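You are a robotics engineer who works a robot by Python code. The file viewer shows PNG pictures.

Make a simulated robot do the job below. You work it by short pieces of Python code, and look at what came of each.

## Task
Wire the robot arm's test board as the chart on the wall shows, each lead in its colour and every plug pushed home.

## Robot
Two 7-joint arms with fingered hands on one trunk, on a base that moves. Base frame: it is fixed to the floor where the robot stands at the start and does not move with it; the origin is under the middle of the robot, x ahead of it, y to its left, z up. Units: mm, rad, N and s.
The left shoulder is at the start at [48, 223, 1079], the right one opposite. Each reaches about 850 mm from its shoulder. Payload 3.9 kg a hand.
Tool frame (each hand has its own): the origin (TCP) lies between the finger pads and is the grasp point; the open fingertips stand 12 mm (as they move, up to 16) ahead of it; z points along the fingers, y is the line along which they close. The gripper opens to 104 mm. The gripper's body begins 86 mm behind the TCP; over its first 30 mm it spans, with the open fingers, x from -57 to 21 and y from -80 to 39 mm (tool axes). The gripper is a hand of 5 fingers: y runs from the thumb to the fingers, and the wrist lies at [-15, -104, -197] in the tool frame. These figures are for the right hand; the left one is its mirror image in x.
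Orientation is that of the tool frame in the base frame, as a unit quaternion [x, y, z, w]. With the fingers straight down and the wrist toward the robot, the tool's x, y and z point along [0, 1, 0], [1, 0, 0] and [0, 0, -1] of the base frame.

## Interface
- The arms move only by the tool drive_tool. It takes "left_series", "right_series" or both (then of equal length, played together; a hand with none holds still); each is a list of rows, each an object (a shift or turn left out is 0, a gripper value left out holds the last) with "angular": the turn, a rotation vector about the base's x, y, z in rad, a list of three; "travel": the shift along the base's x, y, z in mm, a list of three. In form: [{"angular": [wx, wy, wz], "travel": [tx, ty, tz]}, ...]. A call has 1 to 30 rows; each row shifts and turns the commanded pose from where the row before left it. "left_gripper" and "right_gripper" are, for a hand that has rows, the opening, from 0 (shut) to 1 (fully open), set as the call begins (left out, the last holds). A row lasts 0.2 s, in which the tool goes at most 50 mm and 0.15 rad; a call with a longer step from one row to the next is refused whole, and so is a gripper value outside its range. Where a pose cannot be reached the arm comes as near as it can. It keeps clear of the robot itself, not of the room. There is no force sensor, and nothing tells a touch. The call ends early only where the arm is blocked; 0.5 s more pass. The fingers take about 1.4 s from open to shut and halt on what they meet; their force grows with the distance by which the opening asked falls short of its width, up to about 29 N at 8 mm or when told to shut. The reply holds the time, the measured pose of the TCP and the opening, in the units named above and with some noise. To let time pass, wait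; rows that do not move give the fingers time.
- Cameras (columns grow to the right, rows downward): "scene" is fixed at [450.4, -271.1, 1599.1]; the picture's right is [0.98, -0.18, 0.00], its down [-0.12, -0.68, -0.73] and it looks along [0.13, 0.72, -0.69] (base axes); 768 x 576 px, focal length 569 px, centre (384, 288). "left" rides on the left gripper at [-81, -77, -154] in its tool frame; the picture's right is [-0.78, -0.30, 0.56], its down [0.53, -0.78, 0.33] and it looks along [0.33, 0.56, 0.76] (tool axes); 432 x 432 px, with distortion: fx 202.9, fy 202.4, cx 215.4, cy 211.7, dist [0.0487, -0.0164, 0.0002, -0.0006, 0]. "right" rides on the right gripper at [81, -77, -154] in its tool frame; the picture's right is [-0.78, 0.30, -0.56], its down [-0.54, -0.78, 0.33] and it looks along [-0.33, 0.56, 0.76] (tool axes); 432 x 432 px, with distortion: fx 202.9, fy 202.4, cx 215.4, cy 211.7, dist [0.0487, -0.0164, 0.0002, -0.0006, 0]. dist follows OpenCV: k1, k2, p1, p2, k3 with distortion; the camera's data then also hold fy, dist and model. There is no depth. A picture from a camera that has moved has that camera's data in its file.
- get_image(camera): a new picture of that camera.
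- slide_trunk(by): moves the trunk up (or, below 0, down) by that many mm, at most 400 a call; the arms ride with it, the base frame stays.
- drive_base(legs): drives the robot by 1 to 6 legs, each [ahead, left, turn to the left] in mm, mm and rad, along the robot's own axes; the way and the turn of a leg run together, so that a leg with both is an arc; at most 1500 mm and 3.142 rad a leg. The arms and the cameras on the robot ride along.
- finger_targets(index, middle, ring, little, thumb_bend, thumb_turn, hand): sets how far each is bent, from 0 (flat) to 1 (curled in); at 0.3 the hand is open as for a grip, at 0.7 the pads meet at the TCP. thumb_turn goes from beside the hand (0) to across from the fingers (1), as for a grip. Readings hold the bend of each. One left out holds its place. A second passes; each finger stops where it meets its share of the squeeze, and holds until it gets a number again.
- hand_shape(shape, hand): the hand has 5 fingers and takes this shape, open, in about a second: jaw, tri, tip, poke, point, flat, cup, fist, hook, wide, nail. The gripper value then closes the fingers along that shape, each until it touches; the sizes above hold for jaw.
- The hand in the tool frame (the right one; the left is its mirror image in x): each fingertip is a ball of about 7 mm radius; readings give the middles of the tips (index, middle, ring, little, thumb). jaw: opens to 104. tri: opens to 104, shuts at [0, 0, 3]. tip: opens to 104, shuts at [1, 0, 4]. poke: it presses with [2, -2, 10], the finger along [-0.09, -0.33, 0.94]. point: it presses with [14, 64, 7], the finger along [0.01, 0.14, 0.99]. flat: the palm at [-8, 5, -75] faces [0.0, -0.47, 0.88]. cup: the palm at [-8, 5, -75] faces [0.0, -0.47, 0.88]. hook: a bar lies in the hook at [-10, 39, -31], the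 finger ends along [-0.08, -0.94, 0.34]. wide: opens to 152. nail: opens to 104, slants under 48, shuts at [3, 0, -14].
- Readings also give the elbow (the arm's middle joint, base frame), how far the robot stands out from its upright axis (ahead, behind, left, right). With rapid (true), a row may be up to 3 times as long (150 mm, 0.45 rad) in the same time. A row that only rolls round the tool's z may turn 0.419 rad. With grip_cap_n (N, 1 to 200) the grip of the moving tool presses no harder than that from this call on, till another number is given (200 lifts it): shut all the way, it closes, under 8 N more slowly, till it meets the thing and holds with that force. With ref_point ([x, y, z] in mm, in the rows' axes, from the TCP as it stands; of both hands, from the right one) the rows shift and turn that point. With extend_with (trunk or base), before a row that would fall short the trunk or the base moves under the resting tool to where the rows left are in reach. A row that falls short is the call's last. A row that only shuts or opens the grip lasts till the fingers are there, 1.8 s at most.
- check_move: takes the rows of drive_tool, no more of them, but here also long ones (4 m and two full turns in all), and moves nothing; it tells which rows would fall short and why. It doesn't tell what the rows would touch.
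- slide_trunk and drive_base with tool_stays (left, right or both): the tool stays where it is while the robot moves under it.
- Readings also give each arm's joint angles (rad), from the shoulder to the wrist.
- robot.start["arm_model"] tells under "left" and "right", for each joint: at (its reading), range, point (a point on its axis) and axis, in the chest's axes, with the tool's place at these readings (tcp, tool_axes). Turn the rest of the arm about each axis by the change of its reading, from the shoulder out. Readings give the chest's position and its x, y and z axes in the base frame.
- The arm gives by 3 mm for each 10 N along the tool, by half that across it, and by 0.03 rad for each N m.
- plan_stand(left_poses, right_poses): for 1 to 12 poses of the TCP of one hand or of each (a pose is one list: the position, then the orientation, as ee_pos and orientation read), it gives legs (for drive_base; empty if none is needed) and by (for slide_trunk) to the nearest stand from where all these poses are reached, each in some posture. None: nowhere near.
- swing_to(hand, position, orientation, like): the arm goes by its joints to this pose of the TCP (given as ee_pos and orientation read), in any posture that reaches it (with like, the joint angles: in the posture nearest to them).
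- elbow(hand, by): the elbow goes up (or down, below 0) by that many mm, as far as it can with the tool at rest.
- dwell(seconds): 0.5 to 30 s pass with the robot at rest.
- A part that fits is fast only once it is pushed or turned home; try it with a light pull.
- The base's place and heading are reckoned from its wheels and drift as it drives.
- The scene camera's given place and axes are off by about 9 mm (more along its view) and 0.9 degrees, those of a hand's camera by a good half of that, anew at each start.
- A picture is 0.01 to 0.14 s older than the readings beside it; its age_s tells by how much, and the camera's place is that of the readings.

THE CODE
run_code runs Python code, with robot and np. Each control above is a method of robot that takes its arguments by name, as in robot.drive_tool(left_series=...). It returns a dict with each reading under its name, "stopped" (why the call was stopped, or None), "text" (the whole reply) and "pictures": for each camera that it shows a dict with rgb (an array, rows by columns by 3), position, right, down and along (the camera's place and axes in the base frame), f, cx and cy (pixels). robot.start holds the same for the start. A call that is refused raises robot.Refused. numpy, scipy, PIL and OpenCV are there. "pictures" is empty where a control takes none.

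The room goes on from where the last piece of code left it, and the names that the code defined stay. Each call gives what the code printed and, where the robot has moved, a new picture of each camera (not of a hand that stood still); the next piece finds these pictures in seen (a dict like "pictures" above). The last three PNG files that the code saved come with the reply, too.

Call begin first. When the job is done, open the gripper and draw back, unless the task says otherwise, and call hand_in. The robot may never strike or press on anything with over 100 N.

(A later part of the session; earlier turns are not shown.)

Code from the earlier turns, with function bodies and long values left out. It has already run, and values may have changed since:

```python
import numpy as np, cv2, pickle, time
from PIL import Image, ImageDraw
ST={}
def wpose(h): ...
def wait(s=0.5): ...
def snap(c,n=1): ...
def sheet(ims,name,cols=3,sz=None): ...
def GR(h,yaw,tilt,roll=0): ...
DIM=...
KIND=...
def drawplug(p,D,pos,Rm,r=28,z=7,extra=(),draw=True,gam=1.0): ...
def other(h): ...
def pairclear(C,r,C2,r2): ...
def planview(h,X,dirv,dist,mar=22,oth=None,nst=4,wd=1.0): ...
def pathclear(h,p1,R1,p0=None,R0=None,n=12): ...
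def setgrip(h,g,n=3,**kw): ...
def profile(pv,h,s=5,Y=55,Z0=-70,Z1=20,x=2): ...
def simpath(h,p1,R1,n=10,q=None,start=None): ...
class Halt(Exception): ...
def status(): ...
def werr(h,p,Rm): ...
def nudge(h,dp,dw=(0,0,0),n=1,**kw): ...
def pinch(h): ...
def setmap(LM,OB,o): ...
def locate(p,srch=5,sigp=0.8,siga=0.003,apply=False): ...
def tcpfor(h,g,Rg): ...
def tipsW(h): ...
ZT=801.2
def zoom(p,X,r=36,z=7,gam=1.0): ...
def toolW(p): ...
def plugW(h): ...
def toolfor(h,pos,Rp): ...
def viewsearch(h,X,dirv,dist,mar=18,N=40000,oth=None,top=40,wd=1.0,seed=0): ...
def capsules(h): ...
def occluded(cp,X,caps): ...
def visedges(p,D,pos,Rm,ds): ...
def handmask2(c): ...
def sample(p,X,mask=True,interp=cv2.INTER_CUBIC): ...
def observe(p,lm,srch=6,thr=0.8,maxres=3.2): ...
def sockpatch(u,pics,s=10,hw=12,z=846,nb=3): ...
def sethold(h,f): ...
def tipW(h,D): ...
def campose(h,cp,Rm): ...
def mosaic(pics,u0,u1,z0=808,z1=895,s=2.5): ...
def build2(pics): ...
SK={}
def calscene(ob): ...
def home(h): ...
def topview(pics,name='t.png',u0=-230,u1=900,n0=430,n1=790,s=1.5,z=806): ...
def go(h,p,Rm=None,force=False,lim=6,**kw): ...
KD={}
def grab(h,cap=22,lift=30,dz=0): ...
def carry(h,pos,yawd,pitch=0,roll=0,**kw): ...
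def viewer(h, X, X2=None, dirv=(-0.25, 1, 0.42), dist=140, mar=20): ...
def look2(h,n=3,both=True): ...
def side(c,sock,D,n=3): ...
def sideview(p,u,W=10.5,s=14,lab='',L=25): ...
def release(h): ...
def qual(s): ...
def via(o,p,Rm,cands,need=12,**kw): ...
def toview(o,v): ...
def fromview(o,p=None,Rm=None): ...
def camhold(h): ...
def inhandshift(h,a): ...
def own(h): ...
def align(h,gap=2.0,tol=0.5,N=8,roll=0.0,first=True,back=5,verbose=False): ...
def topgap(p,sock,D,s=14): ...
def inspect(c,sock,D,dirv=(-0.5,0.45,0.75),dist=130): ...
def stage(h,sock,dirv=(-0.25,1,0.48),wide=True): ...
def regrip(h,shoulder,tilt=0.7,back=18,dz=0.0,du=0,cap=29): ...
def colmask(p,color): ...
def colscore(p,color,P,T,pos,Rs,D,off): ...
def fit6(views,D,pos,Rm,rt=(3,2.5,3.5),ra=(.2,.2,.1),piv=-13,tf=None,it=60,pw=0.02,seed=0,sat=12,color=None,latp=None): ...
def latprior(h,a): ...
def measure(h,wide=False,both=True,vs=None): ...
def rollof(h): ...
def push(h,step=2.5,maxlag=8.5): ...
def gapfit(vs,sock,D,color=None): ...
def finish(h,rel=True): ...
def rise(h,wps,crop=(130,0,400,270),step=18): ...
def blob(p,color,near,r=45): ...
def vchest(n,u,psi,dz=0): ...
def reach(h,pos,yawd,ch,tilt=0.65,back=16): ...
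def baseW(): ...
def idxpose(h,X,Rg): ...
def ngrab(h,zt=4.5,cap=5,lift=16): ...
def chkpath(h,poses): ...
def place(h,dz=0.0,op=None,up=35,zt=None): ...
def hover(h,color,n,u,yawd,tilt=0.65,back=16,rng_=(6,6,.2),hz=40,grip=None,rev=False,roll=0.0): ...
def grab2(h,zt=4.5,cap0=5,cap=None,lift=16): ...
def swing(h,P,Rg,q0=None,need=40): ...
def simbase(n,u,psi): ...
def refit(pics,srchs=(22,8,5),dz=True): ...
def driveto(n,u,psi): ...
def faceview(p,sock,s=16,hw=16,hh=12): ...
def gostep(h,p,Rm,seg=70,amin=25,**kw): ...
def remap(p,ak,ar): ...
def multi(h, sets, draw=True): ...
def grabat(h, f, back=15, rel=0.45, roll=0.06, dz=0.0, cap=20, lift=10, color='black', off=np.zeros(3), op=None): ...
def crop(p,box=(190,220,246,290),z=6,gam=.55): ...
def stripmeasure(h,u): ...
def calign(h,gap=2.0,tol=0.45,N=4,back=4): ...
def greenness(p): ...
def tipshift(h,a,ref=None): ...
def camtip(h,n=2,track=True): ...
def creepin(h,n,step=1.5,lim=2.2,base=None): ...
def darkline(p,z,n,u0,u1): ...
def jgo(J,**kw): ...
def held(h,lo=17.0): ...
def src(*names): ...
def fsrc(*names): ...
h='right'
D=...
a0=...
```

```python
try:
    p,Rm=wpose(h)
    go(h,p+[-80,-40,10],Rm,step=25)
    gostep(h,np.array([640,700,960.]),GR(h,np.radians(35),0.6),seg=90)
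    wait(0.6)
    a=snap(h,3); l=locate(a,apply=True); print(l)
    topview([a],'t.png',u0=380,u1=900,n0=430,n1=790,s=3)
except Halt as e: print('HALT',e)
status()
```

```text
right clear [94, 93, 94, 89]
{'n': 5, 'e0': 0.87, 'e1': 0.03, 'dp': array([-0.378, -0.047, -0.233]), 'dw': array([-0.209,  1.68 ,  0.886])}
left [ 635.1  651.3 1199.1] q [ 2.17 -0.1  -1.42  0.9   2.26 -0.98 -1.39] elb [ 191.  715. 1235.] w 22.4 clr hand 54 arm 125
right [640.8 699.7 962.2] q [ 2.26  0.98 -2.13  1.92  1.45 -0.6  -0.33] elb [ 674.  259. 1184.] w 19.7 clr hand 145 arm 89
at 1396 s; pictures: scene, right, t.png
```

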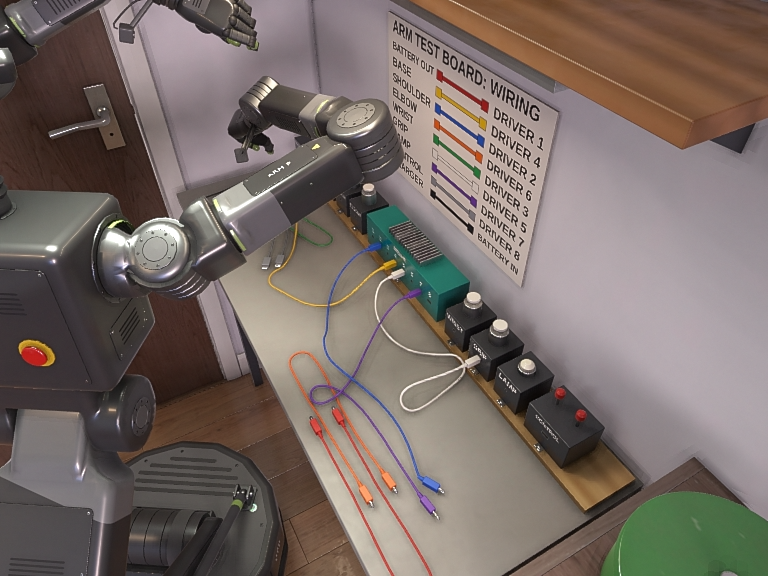

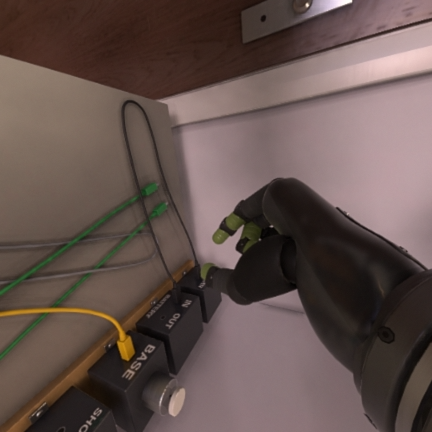

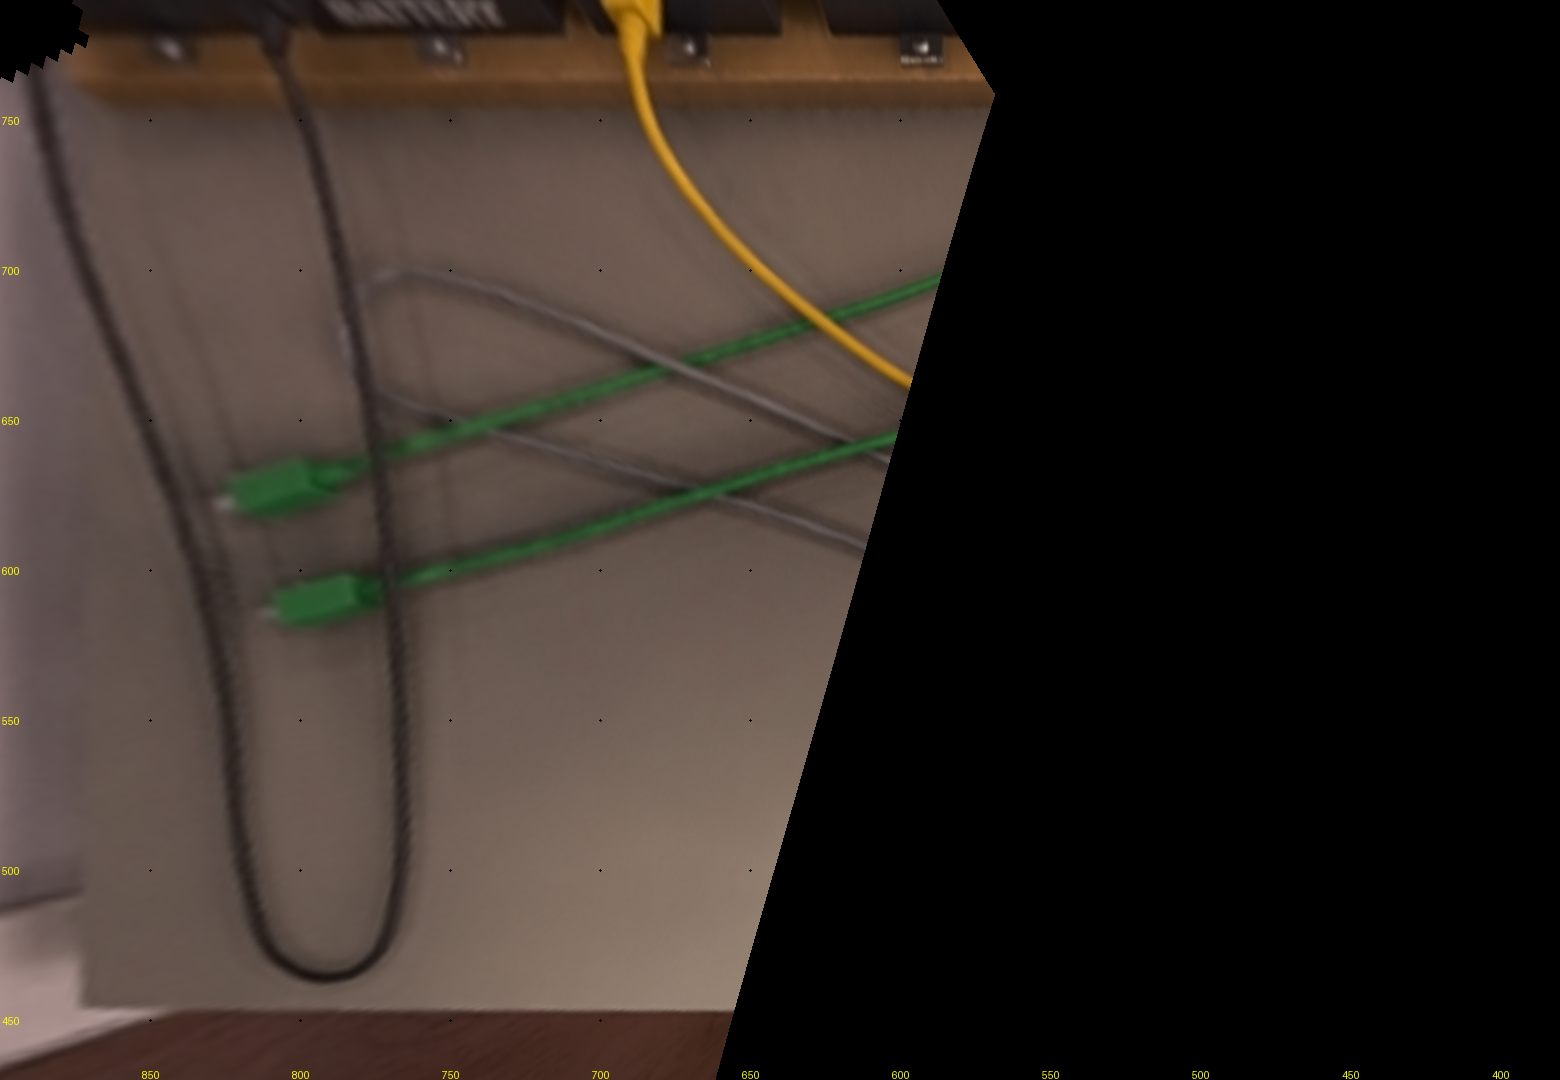

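```python
try:
    gostep(h,np.array([665,540,915.]),GR(h,np.radians(15),0.55),seg=90)
    wait(0.6)
    a=snap(h,3); l=locate(a,apply=True); print(l)
    topview([a],'t.png',u0=300,u1=820,n0=430,n1=790,s=3)
except Halt as e: print('HALT',e)
status()
fsrc('GR','tcpfor','tipsW','setgrip')
```

```text
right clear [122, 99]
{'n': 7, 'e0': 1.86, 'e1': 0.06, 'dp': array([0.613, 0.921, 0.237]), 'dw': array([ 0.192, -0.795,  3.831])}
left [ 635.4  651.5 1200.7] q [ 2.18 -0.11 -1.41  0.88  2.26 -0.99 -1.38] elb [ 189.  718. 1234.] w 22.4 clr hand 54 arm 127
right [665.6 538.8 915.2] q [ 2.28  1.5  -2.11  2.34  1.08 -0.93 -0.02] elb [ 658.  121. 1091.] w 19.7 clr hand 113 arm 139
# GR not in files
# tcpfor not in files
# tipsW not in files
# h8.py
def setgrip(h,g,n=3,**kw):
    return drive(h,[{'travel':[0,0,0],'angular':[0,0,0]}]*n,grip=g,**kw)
at 1398 s; pictures: scene, right, t.png
```

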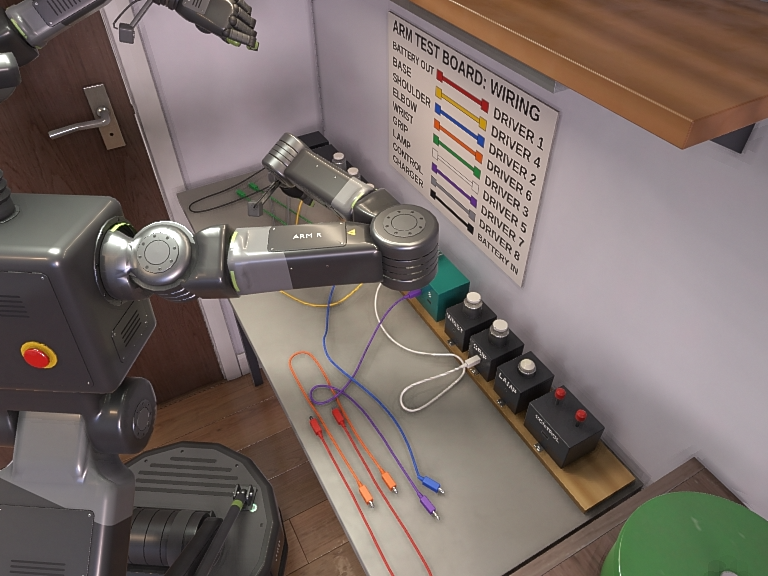

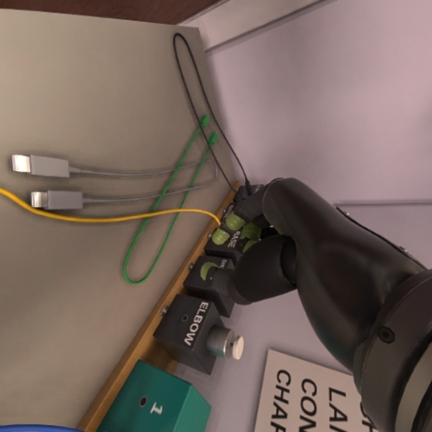

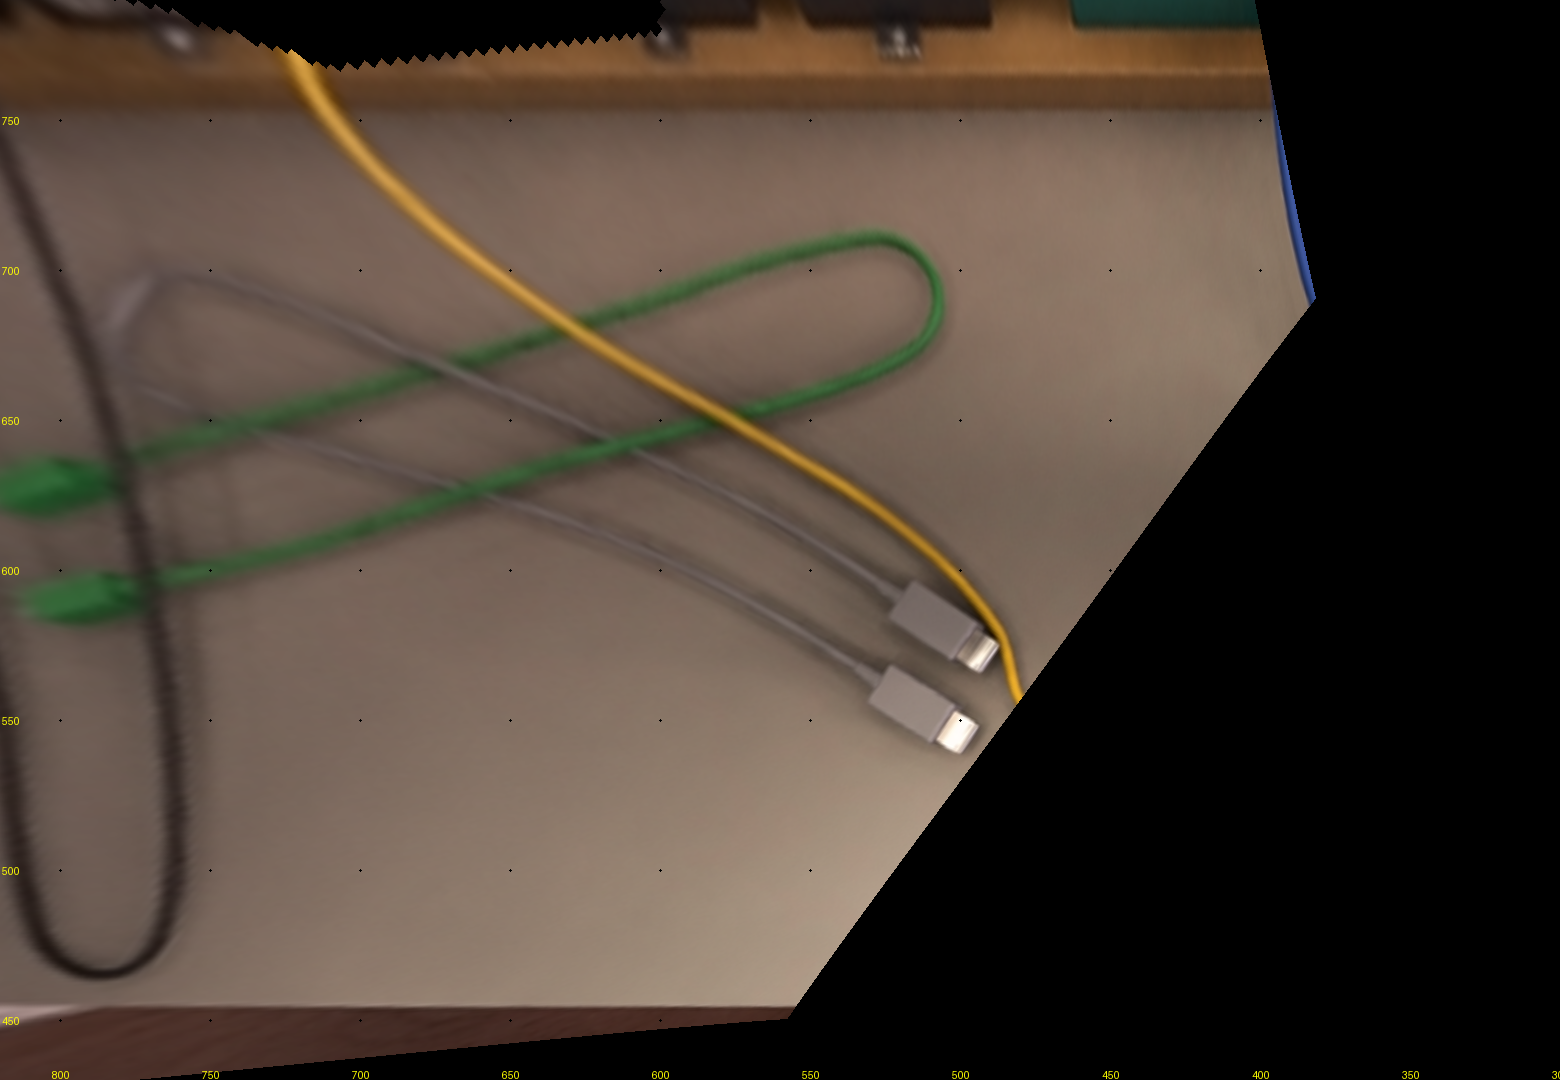

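```python
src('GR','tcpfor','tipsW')
try:
    Rg=GR(h,np.radians(8),0.6,0.04); g=np.array([689,508,ZT+7.])
    setgrip(h,0.19,3)
    go(h,tcpfor(h,g+[0,0,35],Rg),Rg,step=20); wait(0.5)
    a=snap(h,2); locate(a,apply=True)
    topview([a],'t.png',u0=440,u1=600,n0=620,n1=760,s=5,z=803)
    print(tipsW(h).round(1))
except Halt as e: print('HALT',e)
status()
```

```text
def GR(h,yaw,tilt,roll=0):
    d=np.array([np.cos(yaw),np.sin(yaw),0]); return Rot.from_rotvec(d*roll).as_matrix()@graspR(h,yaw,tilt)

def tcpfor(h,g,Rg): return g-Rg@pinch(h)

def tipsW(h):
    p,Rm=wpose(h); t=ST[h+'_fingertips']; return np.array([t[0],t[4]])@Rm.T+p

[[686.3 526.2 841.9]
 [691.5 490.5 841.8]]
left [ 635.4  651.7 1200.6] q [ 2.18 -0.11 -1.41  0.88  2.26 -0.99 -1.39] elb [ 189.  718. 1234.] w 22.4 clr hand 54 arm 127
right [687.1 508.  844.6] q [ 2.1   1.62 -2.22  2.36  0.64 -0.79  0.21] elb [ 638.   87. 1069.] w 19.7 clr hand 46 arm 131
at 1401 s; pictures: scene, right, t.png
```

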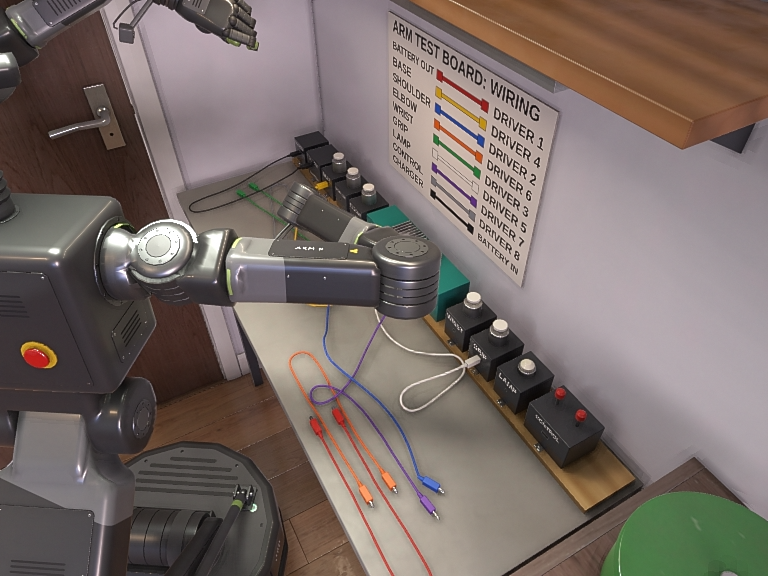

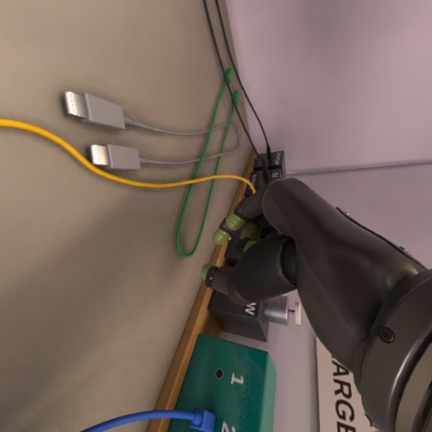

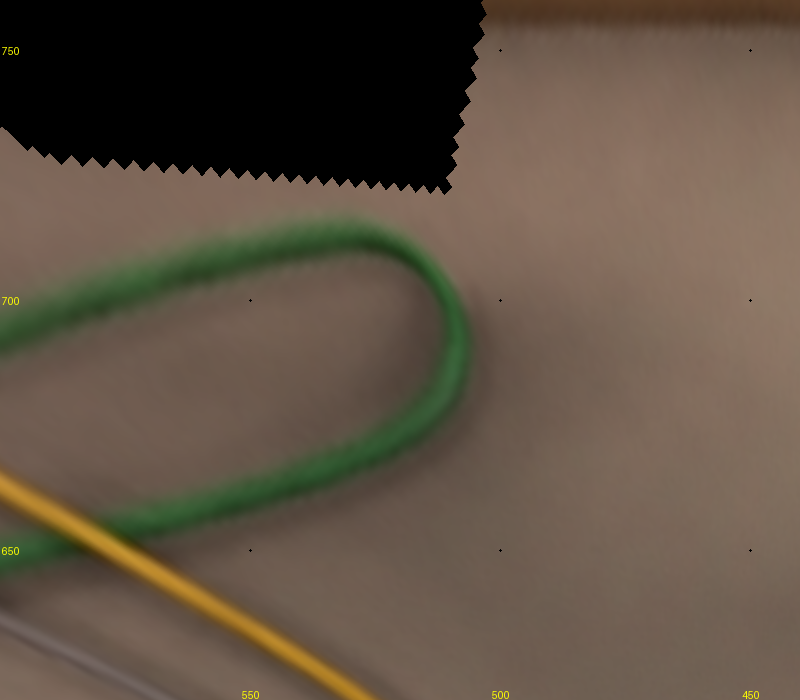

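```python
def pinchcord(h,n,u,Rg,zt=4.5,cap=4,op=0.14):
    g=np.array([n,u,ZT+7.]); setgrip(h,op,3)
    go(h,tcpfor(h,[n,u,ZT+17],Rg),Rg,step=12,lim=0); t=tipsW(h).mean(0)
    nudge(h,[(g[0]-t[0])*.7,(g[1]-t[1])*.7,ZT+9-t[2]],n=3); log=[tipsW(h)[:,2].round(1).tolist()]
    for i in range(int(round((9-zt)/1.5))): nudge(h,[0,0,-1.5]); log.append(tipsW(h)[:,2].round(1).tolist())
    setgrip(h,0.0,10,grip_cap_n=cap); print(log,'closed',ST[h+'_width'],tipsW(h).round(1).tolist(),ST[h+'_fingertips'][0],ST[h+'_fingertips'][4])
try:
    pinchcord(h,691,508.5,Rg)
    a1=snap(h,2)
    nudge(h,[0,0,2.5]); nudge(h,[0,-50,0],n=6); a2=snap(h,2)
    nudge(h,[0,0,15],n=3); wait(0.5); a3=snap(h,2)
    sheet([crop(x,box=(150,190,280,310),z=5,gam=.7) for x in (a1,a2,a3)],'a.png')
except Halt as e: print('HALT',e)
status()
```

```text
[[811.0, 810.3], [809.6, 809.7], [809.2, 809.7], [808.9, 809.1]] closed 0.0 [[690.3, 514.3, 808.6], [692.2, 505.5, 810.2]] [1.6, 4.5, 4.2] [-0.1, -4.4, 3.0]
left [ 635.2  651.2 1200.8] q [ 2.17 -0.11 -1.41  0.89  2.26 -0.99 -1.39] elb [ 189.  717. 1232.] w 22.4 clr hand 53 arm 125
right [688.7 459.1 824.8] q [ 1.91  1.81 -2.13  2.4   0.58 -0.69  0.12] elb [ 603.   39. 1059.] w 0.0 clr hand 27 arm 154
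at 1412 s; pictures: scene, right, a.png
```

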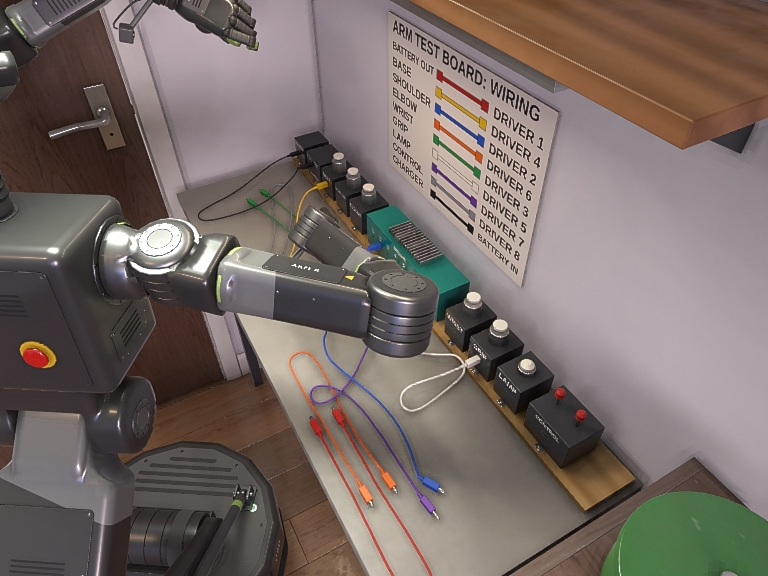

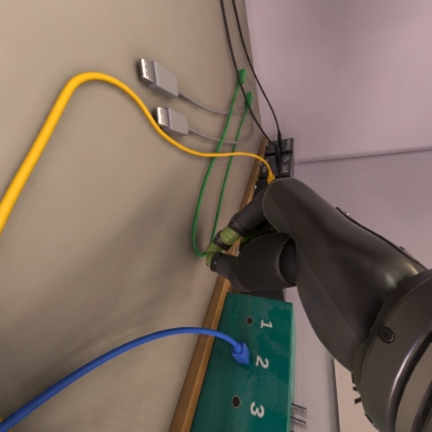

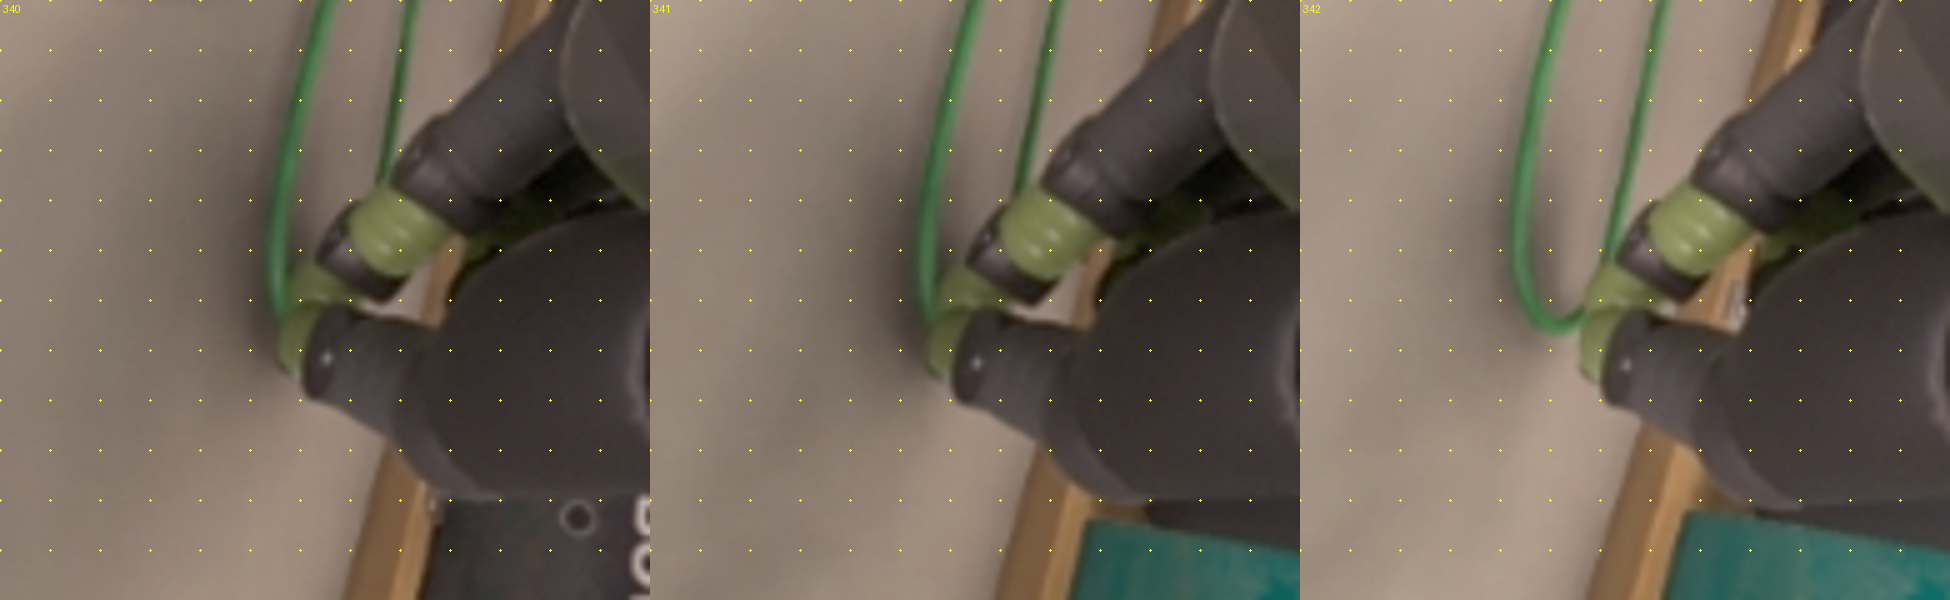

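```python
try:
    setgrip(h,0.14,3); nudge(h,[0,0,40],n=4)
    gostep(h,np.array([665,620,925.]),GR(h,np.radians(15),0.5),seg=90)
    wait(0.6)
    a=snap(h,3); l=locate(a,apply=True); print(l)
    topview([a],'t.png',u0=400,u1=880,n0=430,n1=790,s=3)
except Halt as e: print('HALT',e)
status()
```

```text
right clear [83, 104]
{'n': 6, 'e0': 0.19, 'e1': 0.04, 'dp': array([ 0.394, -0.004, -0.248]), 'dw': array([-0.502, -0.424,  0.184])}
left [ 635.   651.8 1199.2] q [ 2.18 -0.11 -1.41  0.89  2.26 -0.99 -1.38] elb [ 189.  717. 1232.] w 22.4 clr hand 55 arm 124
right [663.6 619.6 923.5] q [ 1.96  1.23 -1.78  2.12  1.12 -0.93  0.07] elb [ 684.  209. 1112.] w 13.5 clr hand 116 arm 114
at 1418 s; pictures: scene, right, t.png
```

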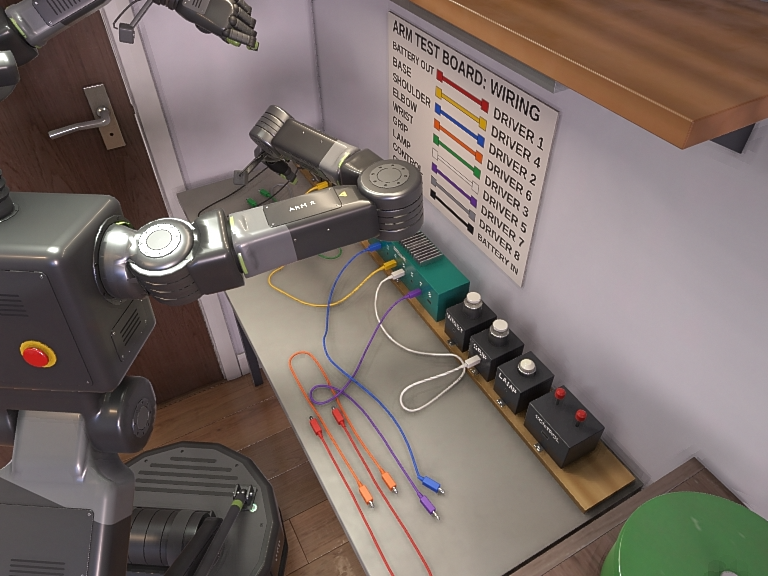

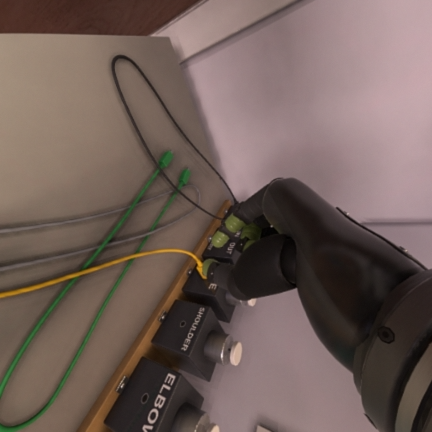

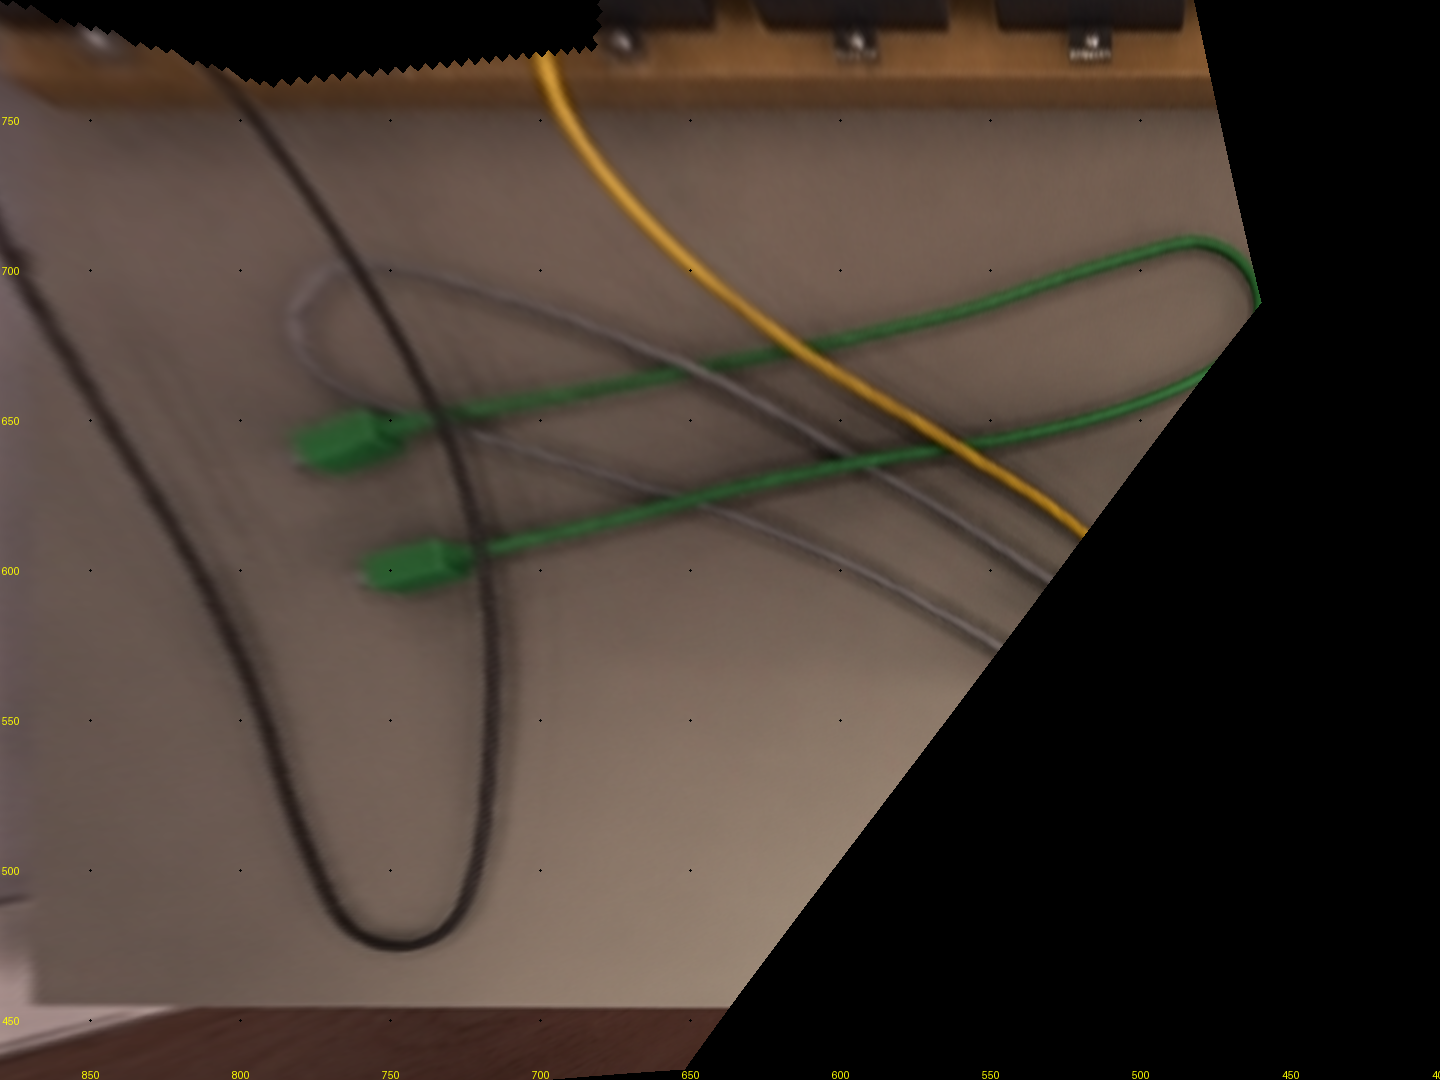

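```python
try:
    aA=a
    gostep(h,np.array([680,790,915.]),GR(h,np.radians(10),0.5),seg=90)
    wait(0.6)
    aB=snap(h,3); l=locate(aB,apply=True); print(l)
    ims=[]
    for n_ in (620,650,680,710):
        U,Z=np.meshgrid(np.arange(800,680,-.25),np.arange(860,795,-.25)); G=np.stack([0*U+n_,U,Z],-1)
        A_=sample(aA,G)[0].astype(float).mean(-1); B_=sample(aB,G)[0].astype(float).mean(-1)
        im=np.stack([A_/np.median(A_),B_/np.median(B_),B_/np.median(B_)],-1); im=Image.fromarray((np.clip(im*170,0,255)).astype(np.uint8)).resize((960,520)); d=ImageDraw.Draw(im)
        for u_ in range(690,800,10):
            for z_ in range(800,860,10): x,y=(800-u_)*8,(860-z_)*8; d.ellipse([x-1,y-1,x+1,y+1],fill=(255,255,0))
            d.text(((800-u_)*8-8,508),str(u_),fill=(255,255,0))
        for z_ in range(800,860,10): d.text((2,(860-z_)*8-5),str(z_),fill=(255,255,0))
        d.text((40,3),'n=%d'%n_,fill=(255,255,0)); ims.append(im)
    sheet(ims,'a.png',cols=2)
except Halt as e: print('HALT',e)
status()
```

```text
right clear [96, 69]
{'n': 7, 'e0': 0.19, 'e1': 0.06, 'dp': array([ 0.651,  0.159, -0.443]), 'dw': array([-0.937, -0.651,  0.292])}
left [ 635.4  650.5 1200.5] q [ 2.18 -0.11 -1.41  0.89  2.26 -0.99 -1.38] elb [ 191.  715. 1234.] w 22.4 clr hand 54 arm 124
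right [679.7 789.2 914.7] q [ 1.85  0.71 -1.75  1.54  1.12 -0.89  0.12] elb [ 670.  373. 1114.] w 13.5 clr hand 70 arm 128
at 1421 s; pictures: scene, right, a.png
```

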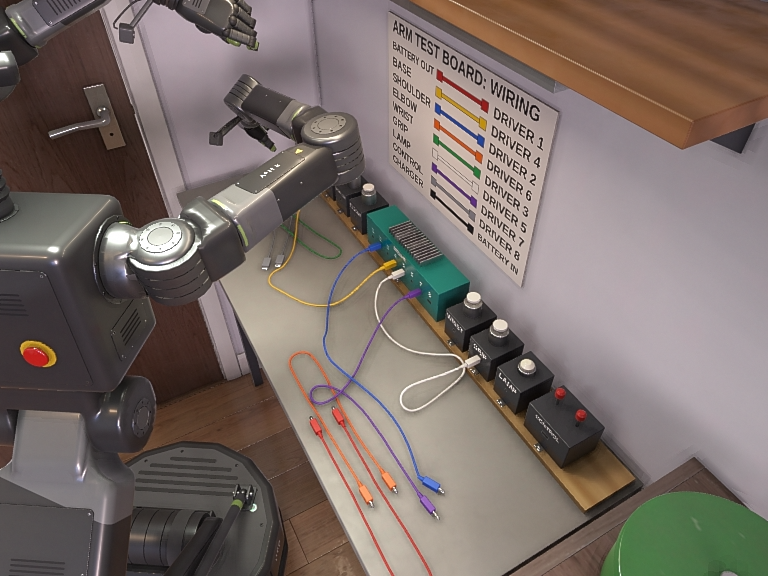

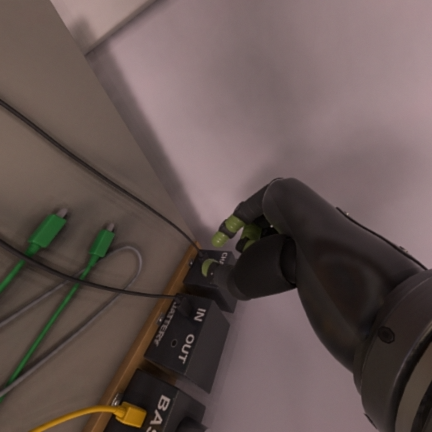

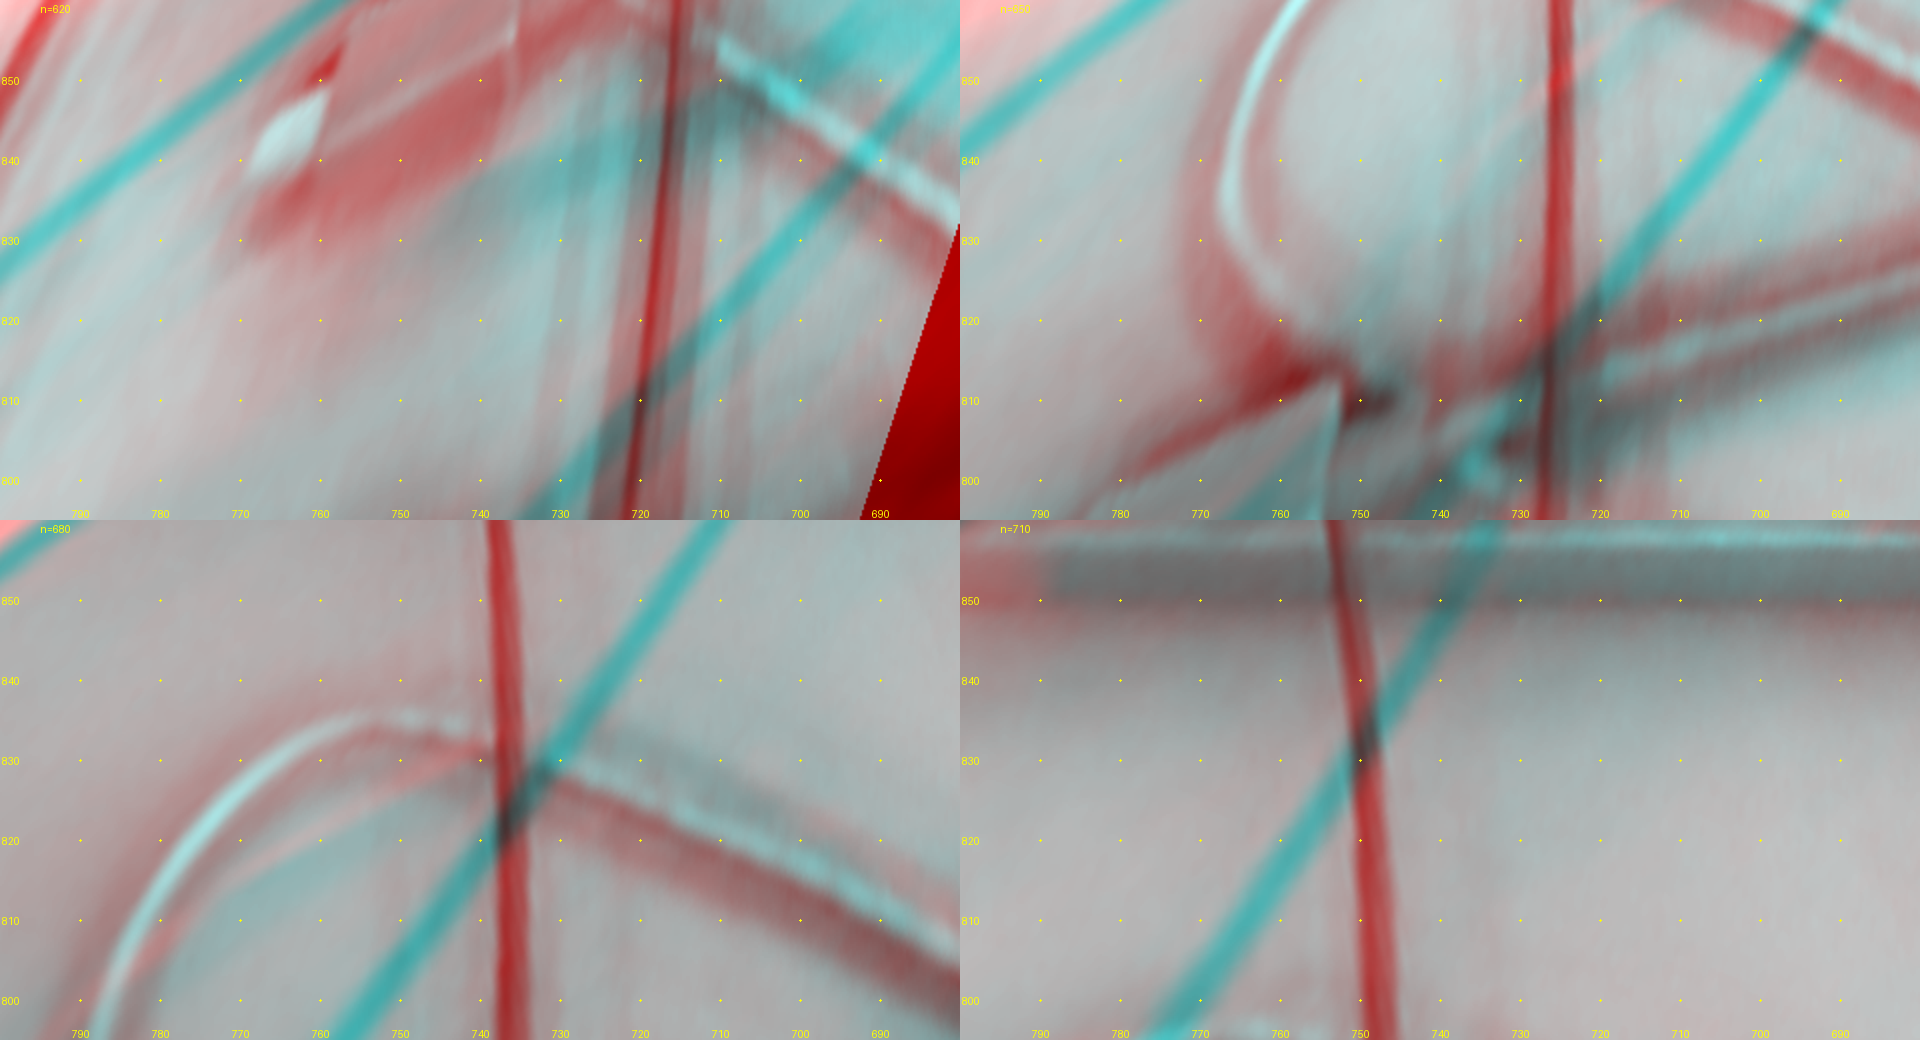

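```python
try:
    Rg=GR(h,np.radians(10),0.55,0.03); g=np.array([630,722,809.8])
    go(h,tcpfor(h,g+[0,0,50],Rg),Rg,step=25)
    go(h,tcpfor(h,g+[0,0,12],Rg),Rg,step=12,lim=0); t=tipsW(h).mean(0); e=g-t
    nudge(h,[e[0]*.7,e[1]*.7,e[2]],n=3); print(tipsW(h).round(1))
    setgrip(h,0.0,10,grip_cap_n=4); a1=snap(h,2); print(ST[h+'_width'],tipsW(h).round(1))
    nudge(h,[0,0,30],n=4); wait(0.5); a2=snap(h,2)
    sheet([crop(x,box=(150,190,280,310),z=5,gam=.7) for x in (a1,a2)],'a.png')
except Halt as e: print('HALT',e)
status()
```

```text
[[628.3 735.3 809.8]
 [633.5 706.9 810. ]]
0.2 [[629.9 726.3 808. ]
 [631.5 714.5 809.4]]
left [ 635.3  650.5 1200.5] q [ 2.18 -0.11 -1.41  0.89  2.26 -0.99 -1.38] elb [ 191.  715. 1232.] w 22.4 clr hand 54 arm 126
right [628.4 722.1 842. ] q [ 1.74  0.85 -1.82  1.93  0.68 -0.95  0.52] elb [ 685.  330. 1083.] w 0.2 clr hand 44 arm 115
at 1429 s; pictures: scene, right, a.png
```

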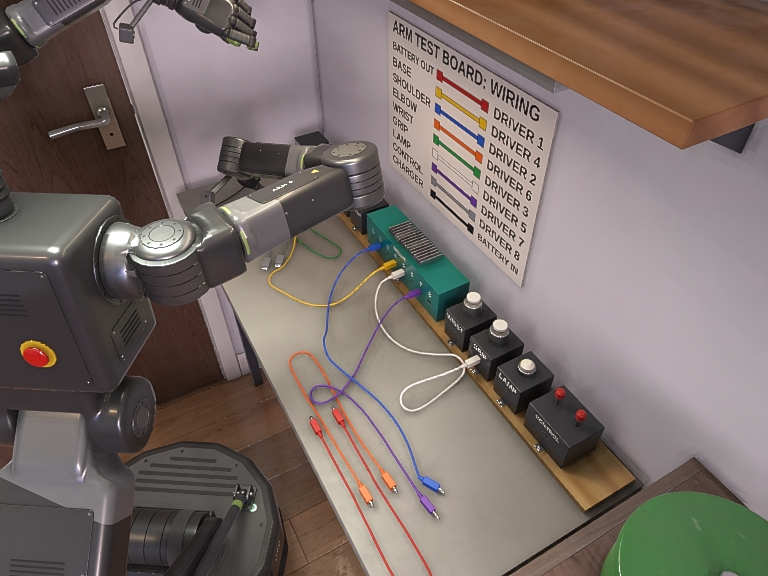

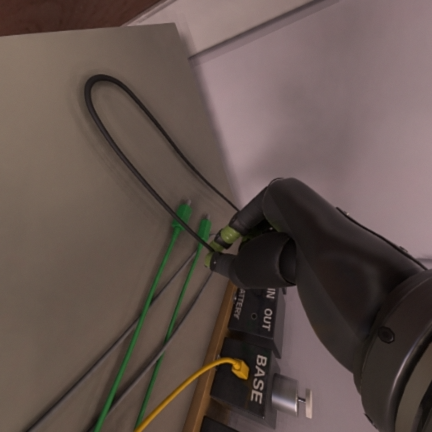

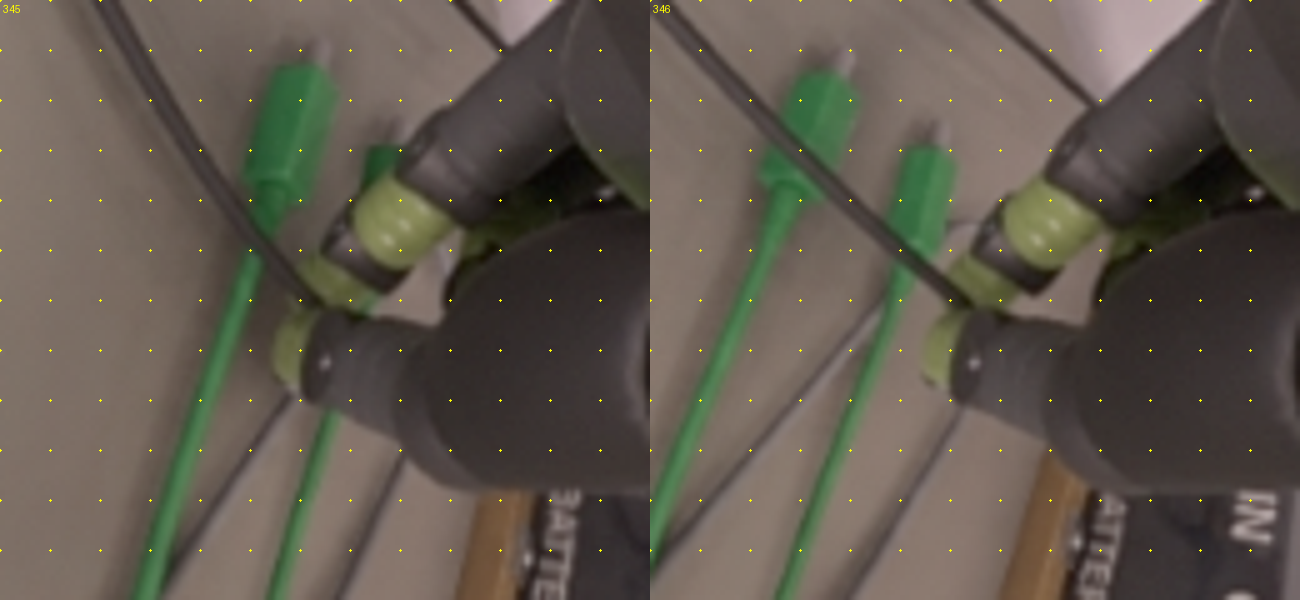

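```python
try:
    Rg=GR(h,np.radians(-5),0.55,0.03)
    go(h,tcpfor(h,np.array([636,806,842.]),Rg),Rg,step=10)
    go(h,tcpfor(h,np.array([637,806,815.]),Rg),Rg,step=8,lim=0)
    setgrip(h,0.10,6); nudge(h,[0,0,40],n=4)
    gostep(h,np.array([680,720,915.]),GR(h,np.radians(10),0.5),seg=90); wait(0.6)
    a=snap(h,3); l=locate(a,apply=True); print(l)
    topview([a],'t.png',u0=500,u1=880,n0=430,n1=790,s=3)
except Halt as e: print('HALT',e)
status()
```

```text
right clear [76, 89]
{'n': 5, 'e0': 0.35, 'e1': 0.02, 'dp': array([-0.233,  0.067,  0.264]), 'dw': array([-1.141,  0.02 ,  1.525])}
left [ 635.4  650.4 1200.5] q [ 2.19 -0.11 -1.41  0.89  2.26 -0.99 -1.38] elb [ 190.  718. 1231.] w 22.4 clr hand 55 arm 126
right [679.  718.9 915.1] q [ 1.87  0.92 -1.73  1.81  1.06 -0.95  0.17] elb [ 688.  306. 1110.] w 10.5 clr hand 104 arm 112
at 1439 s; pictures: scene, right, t.png
```

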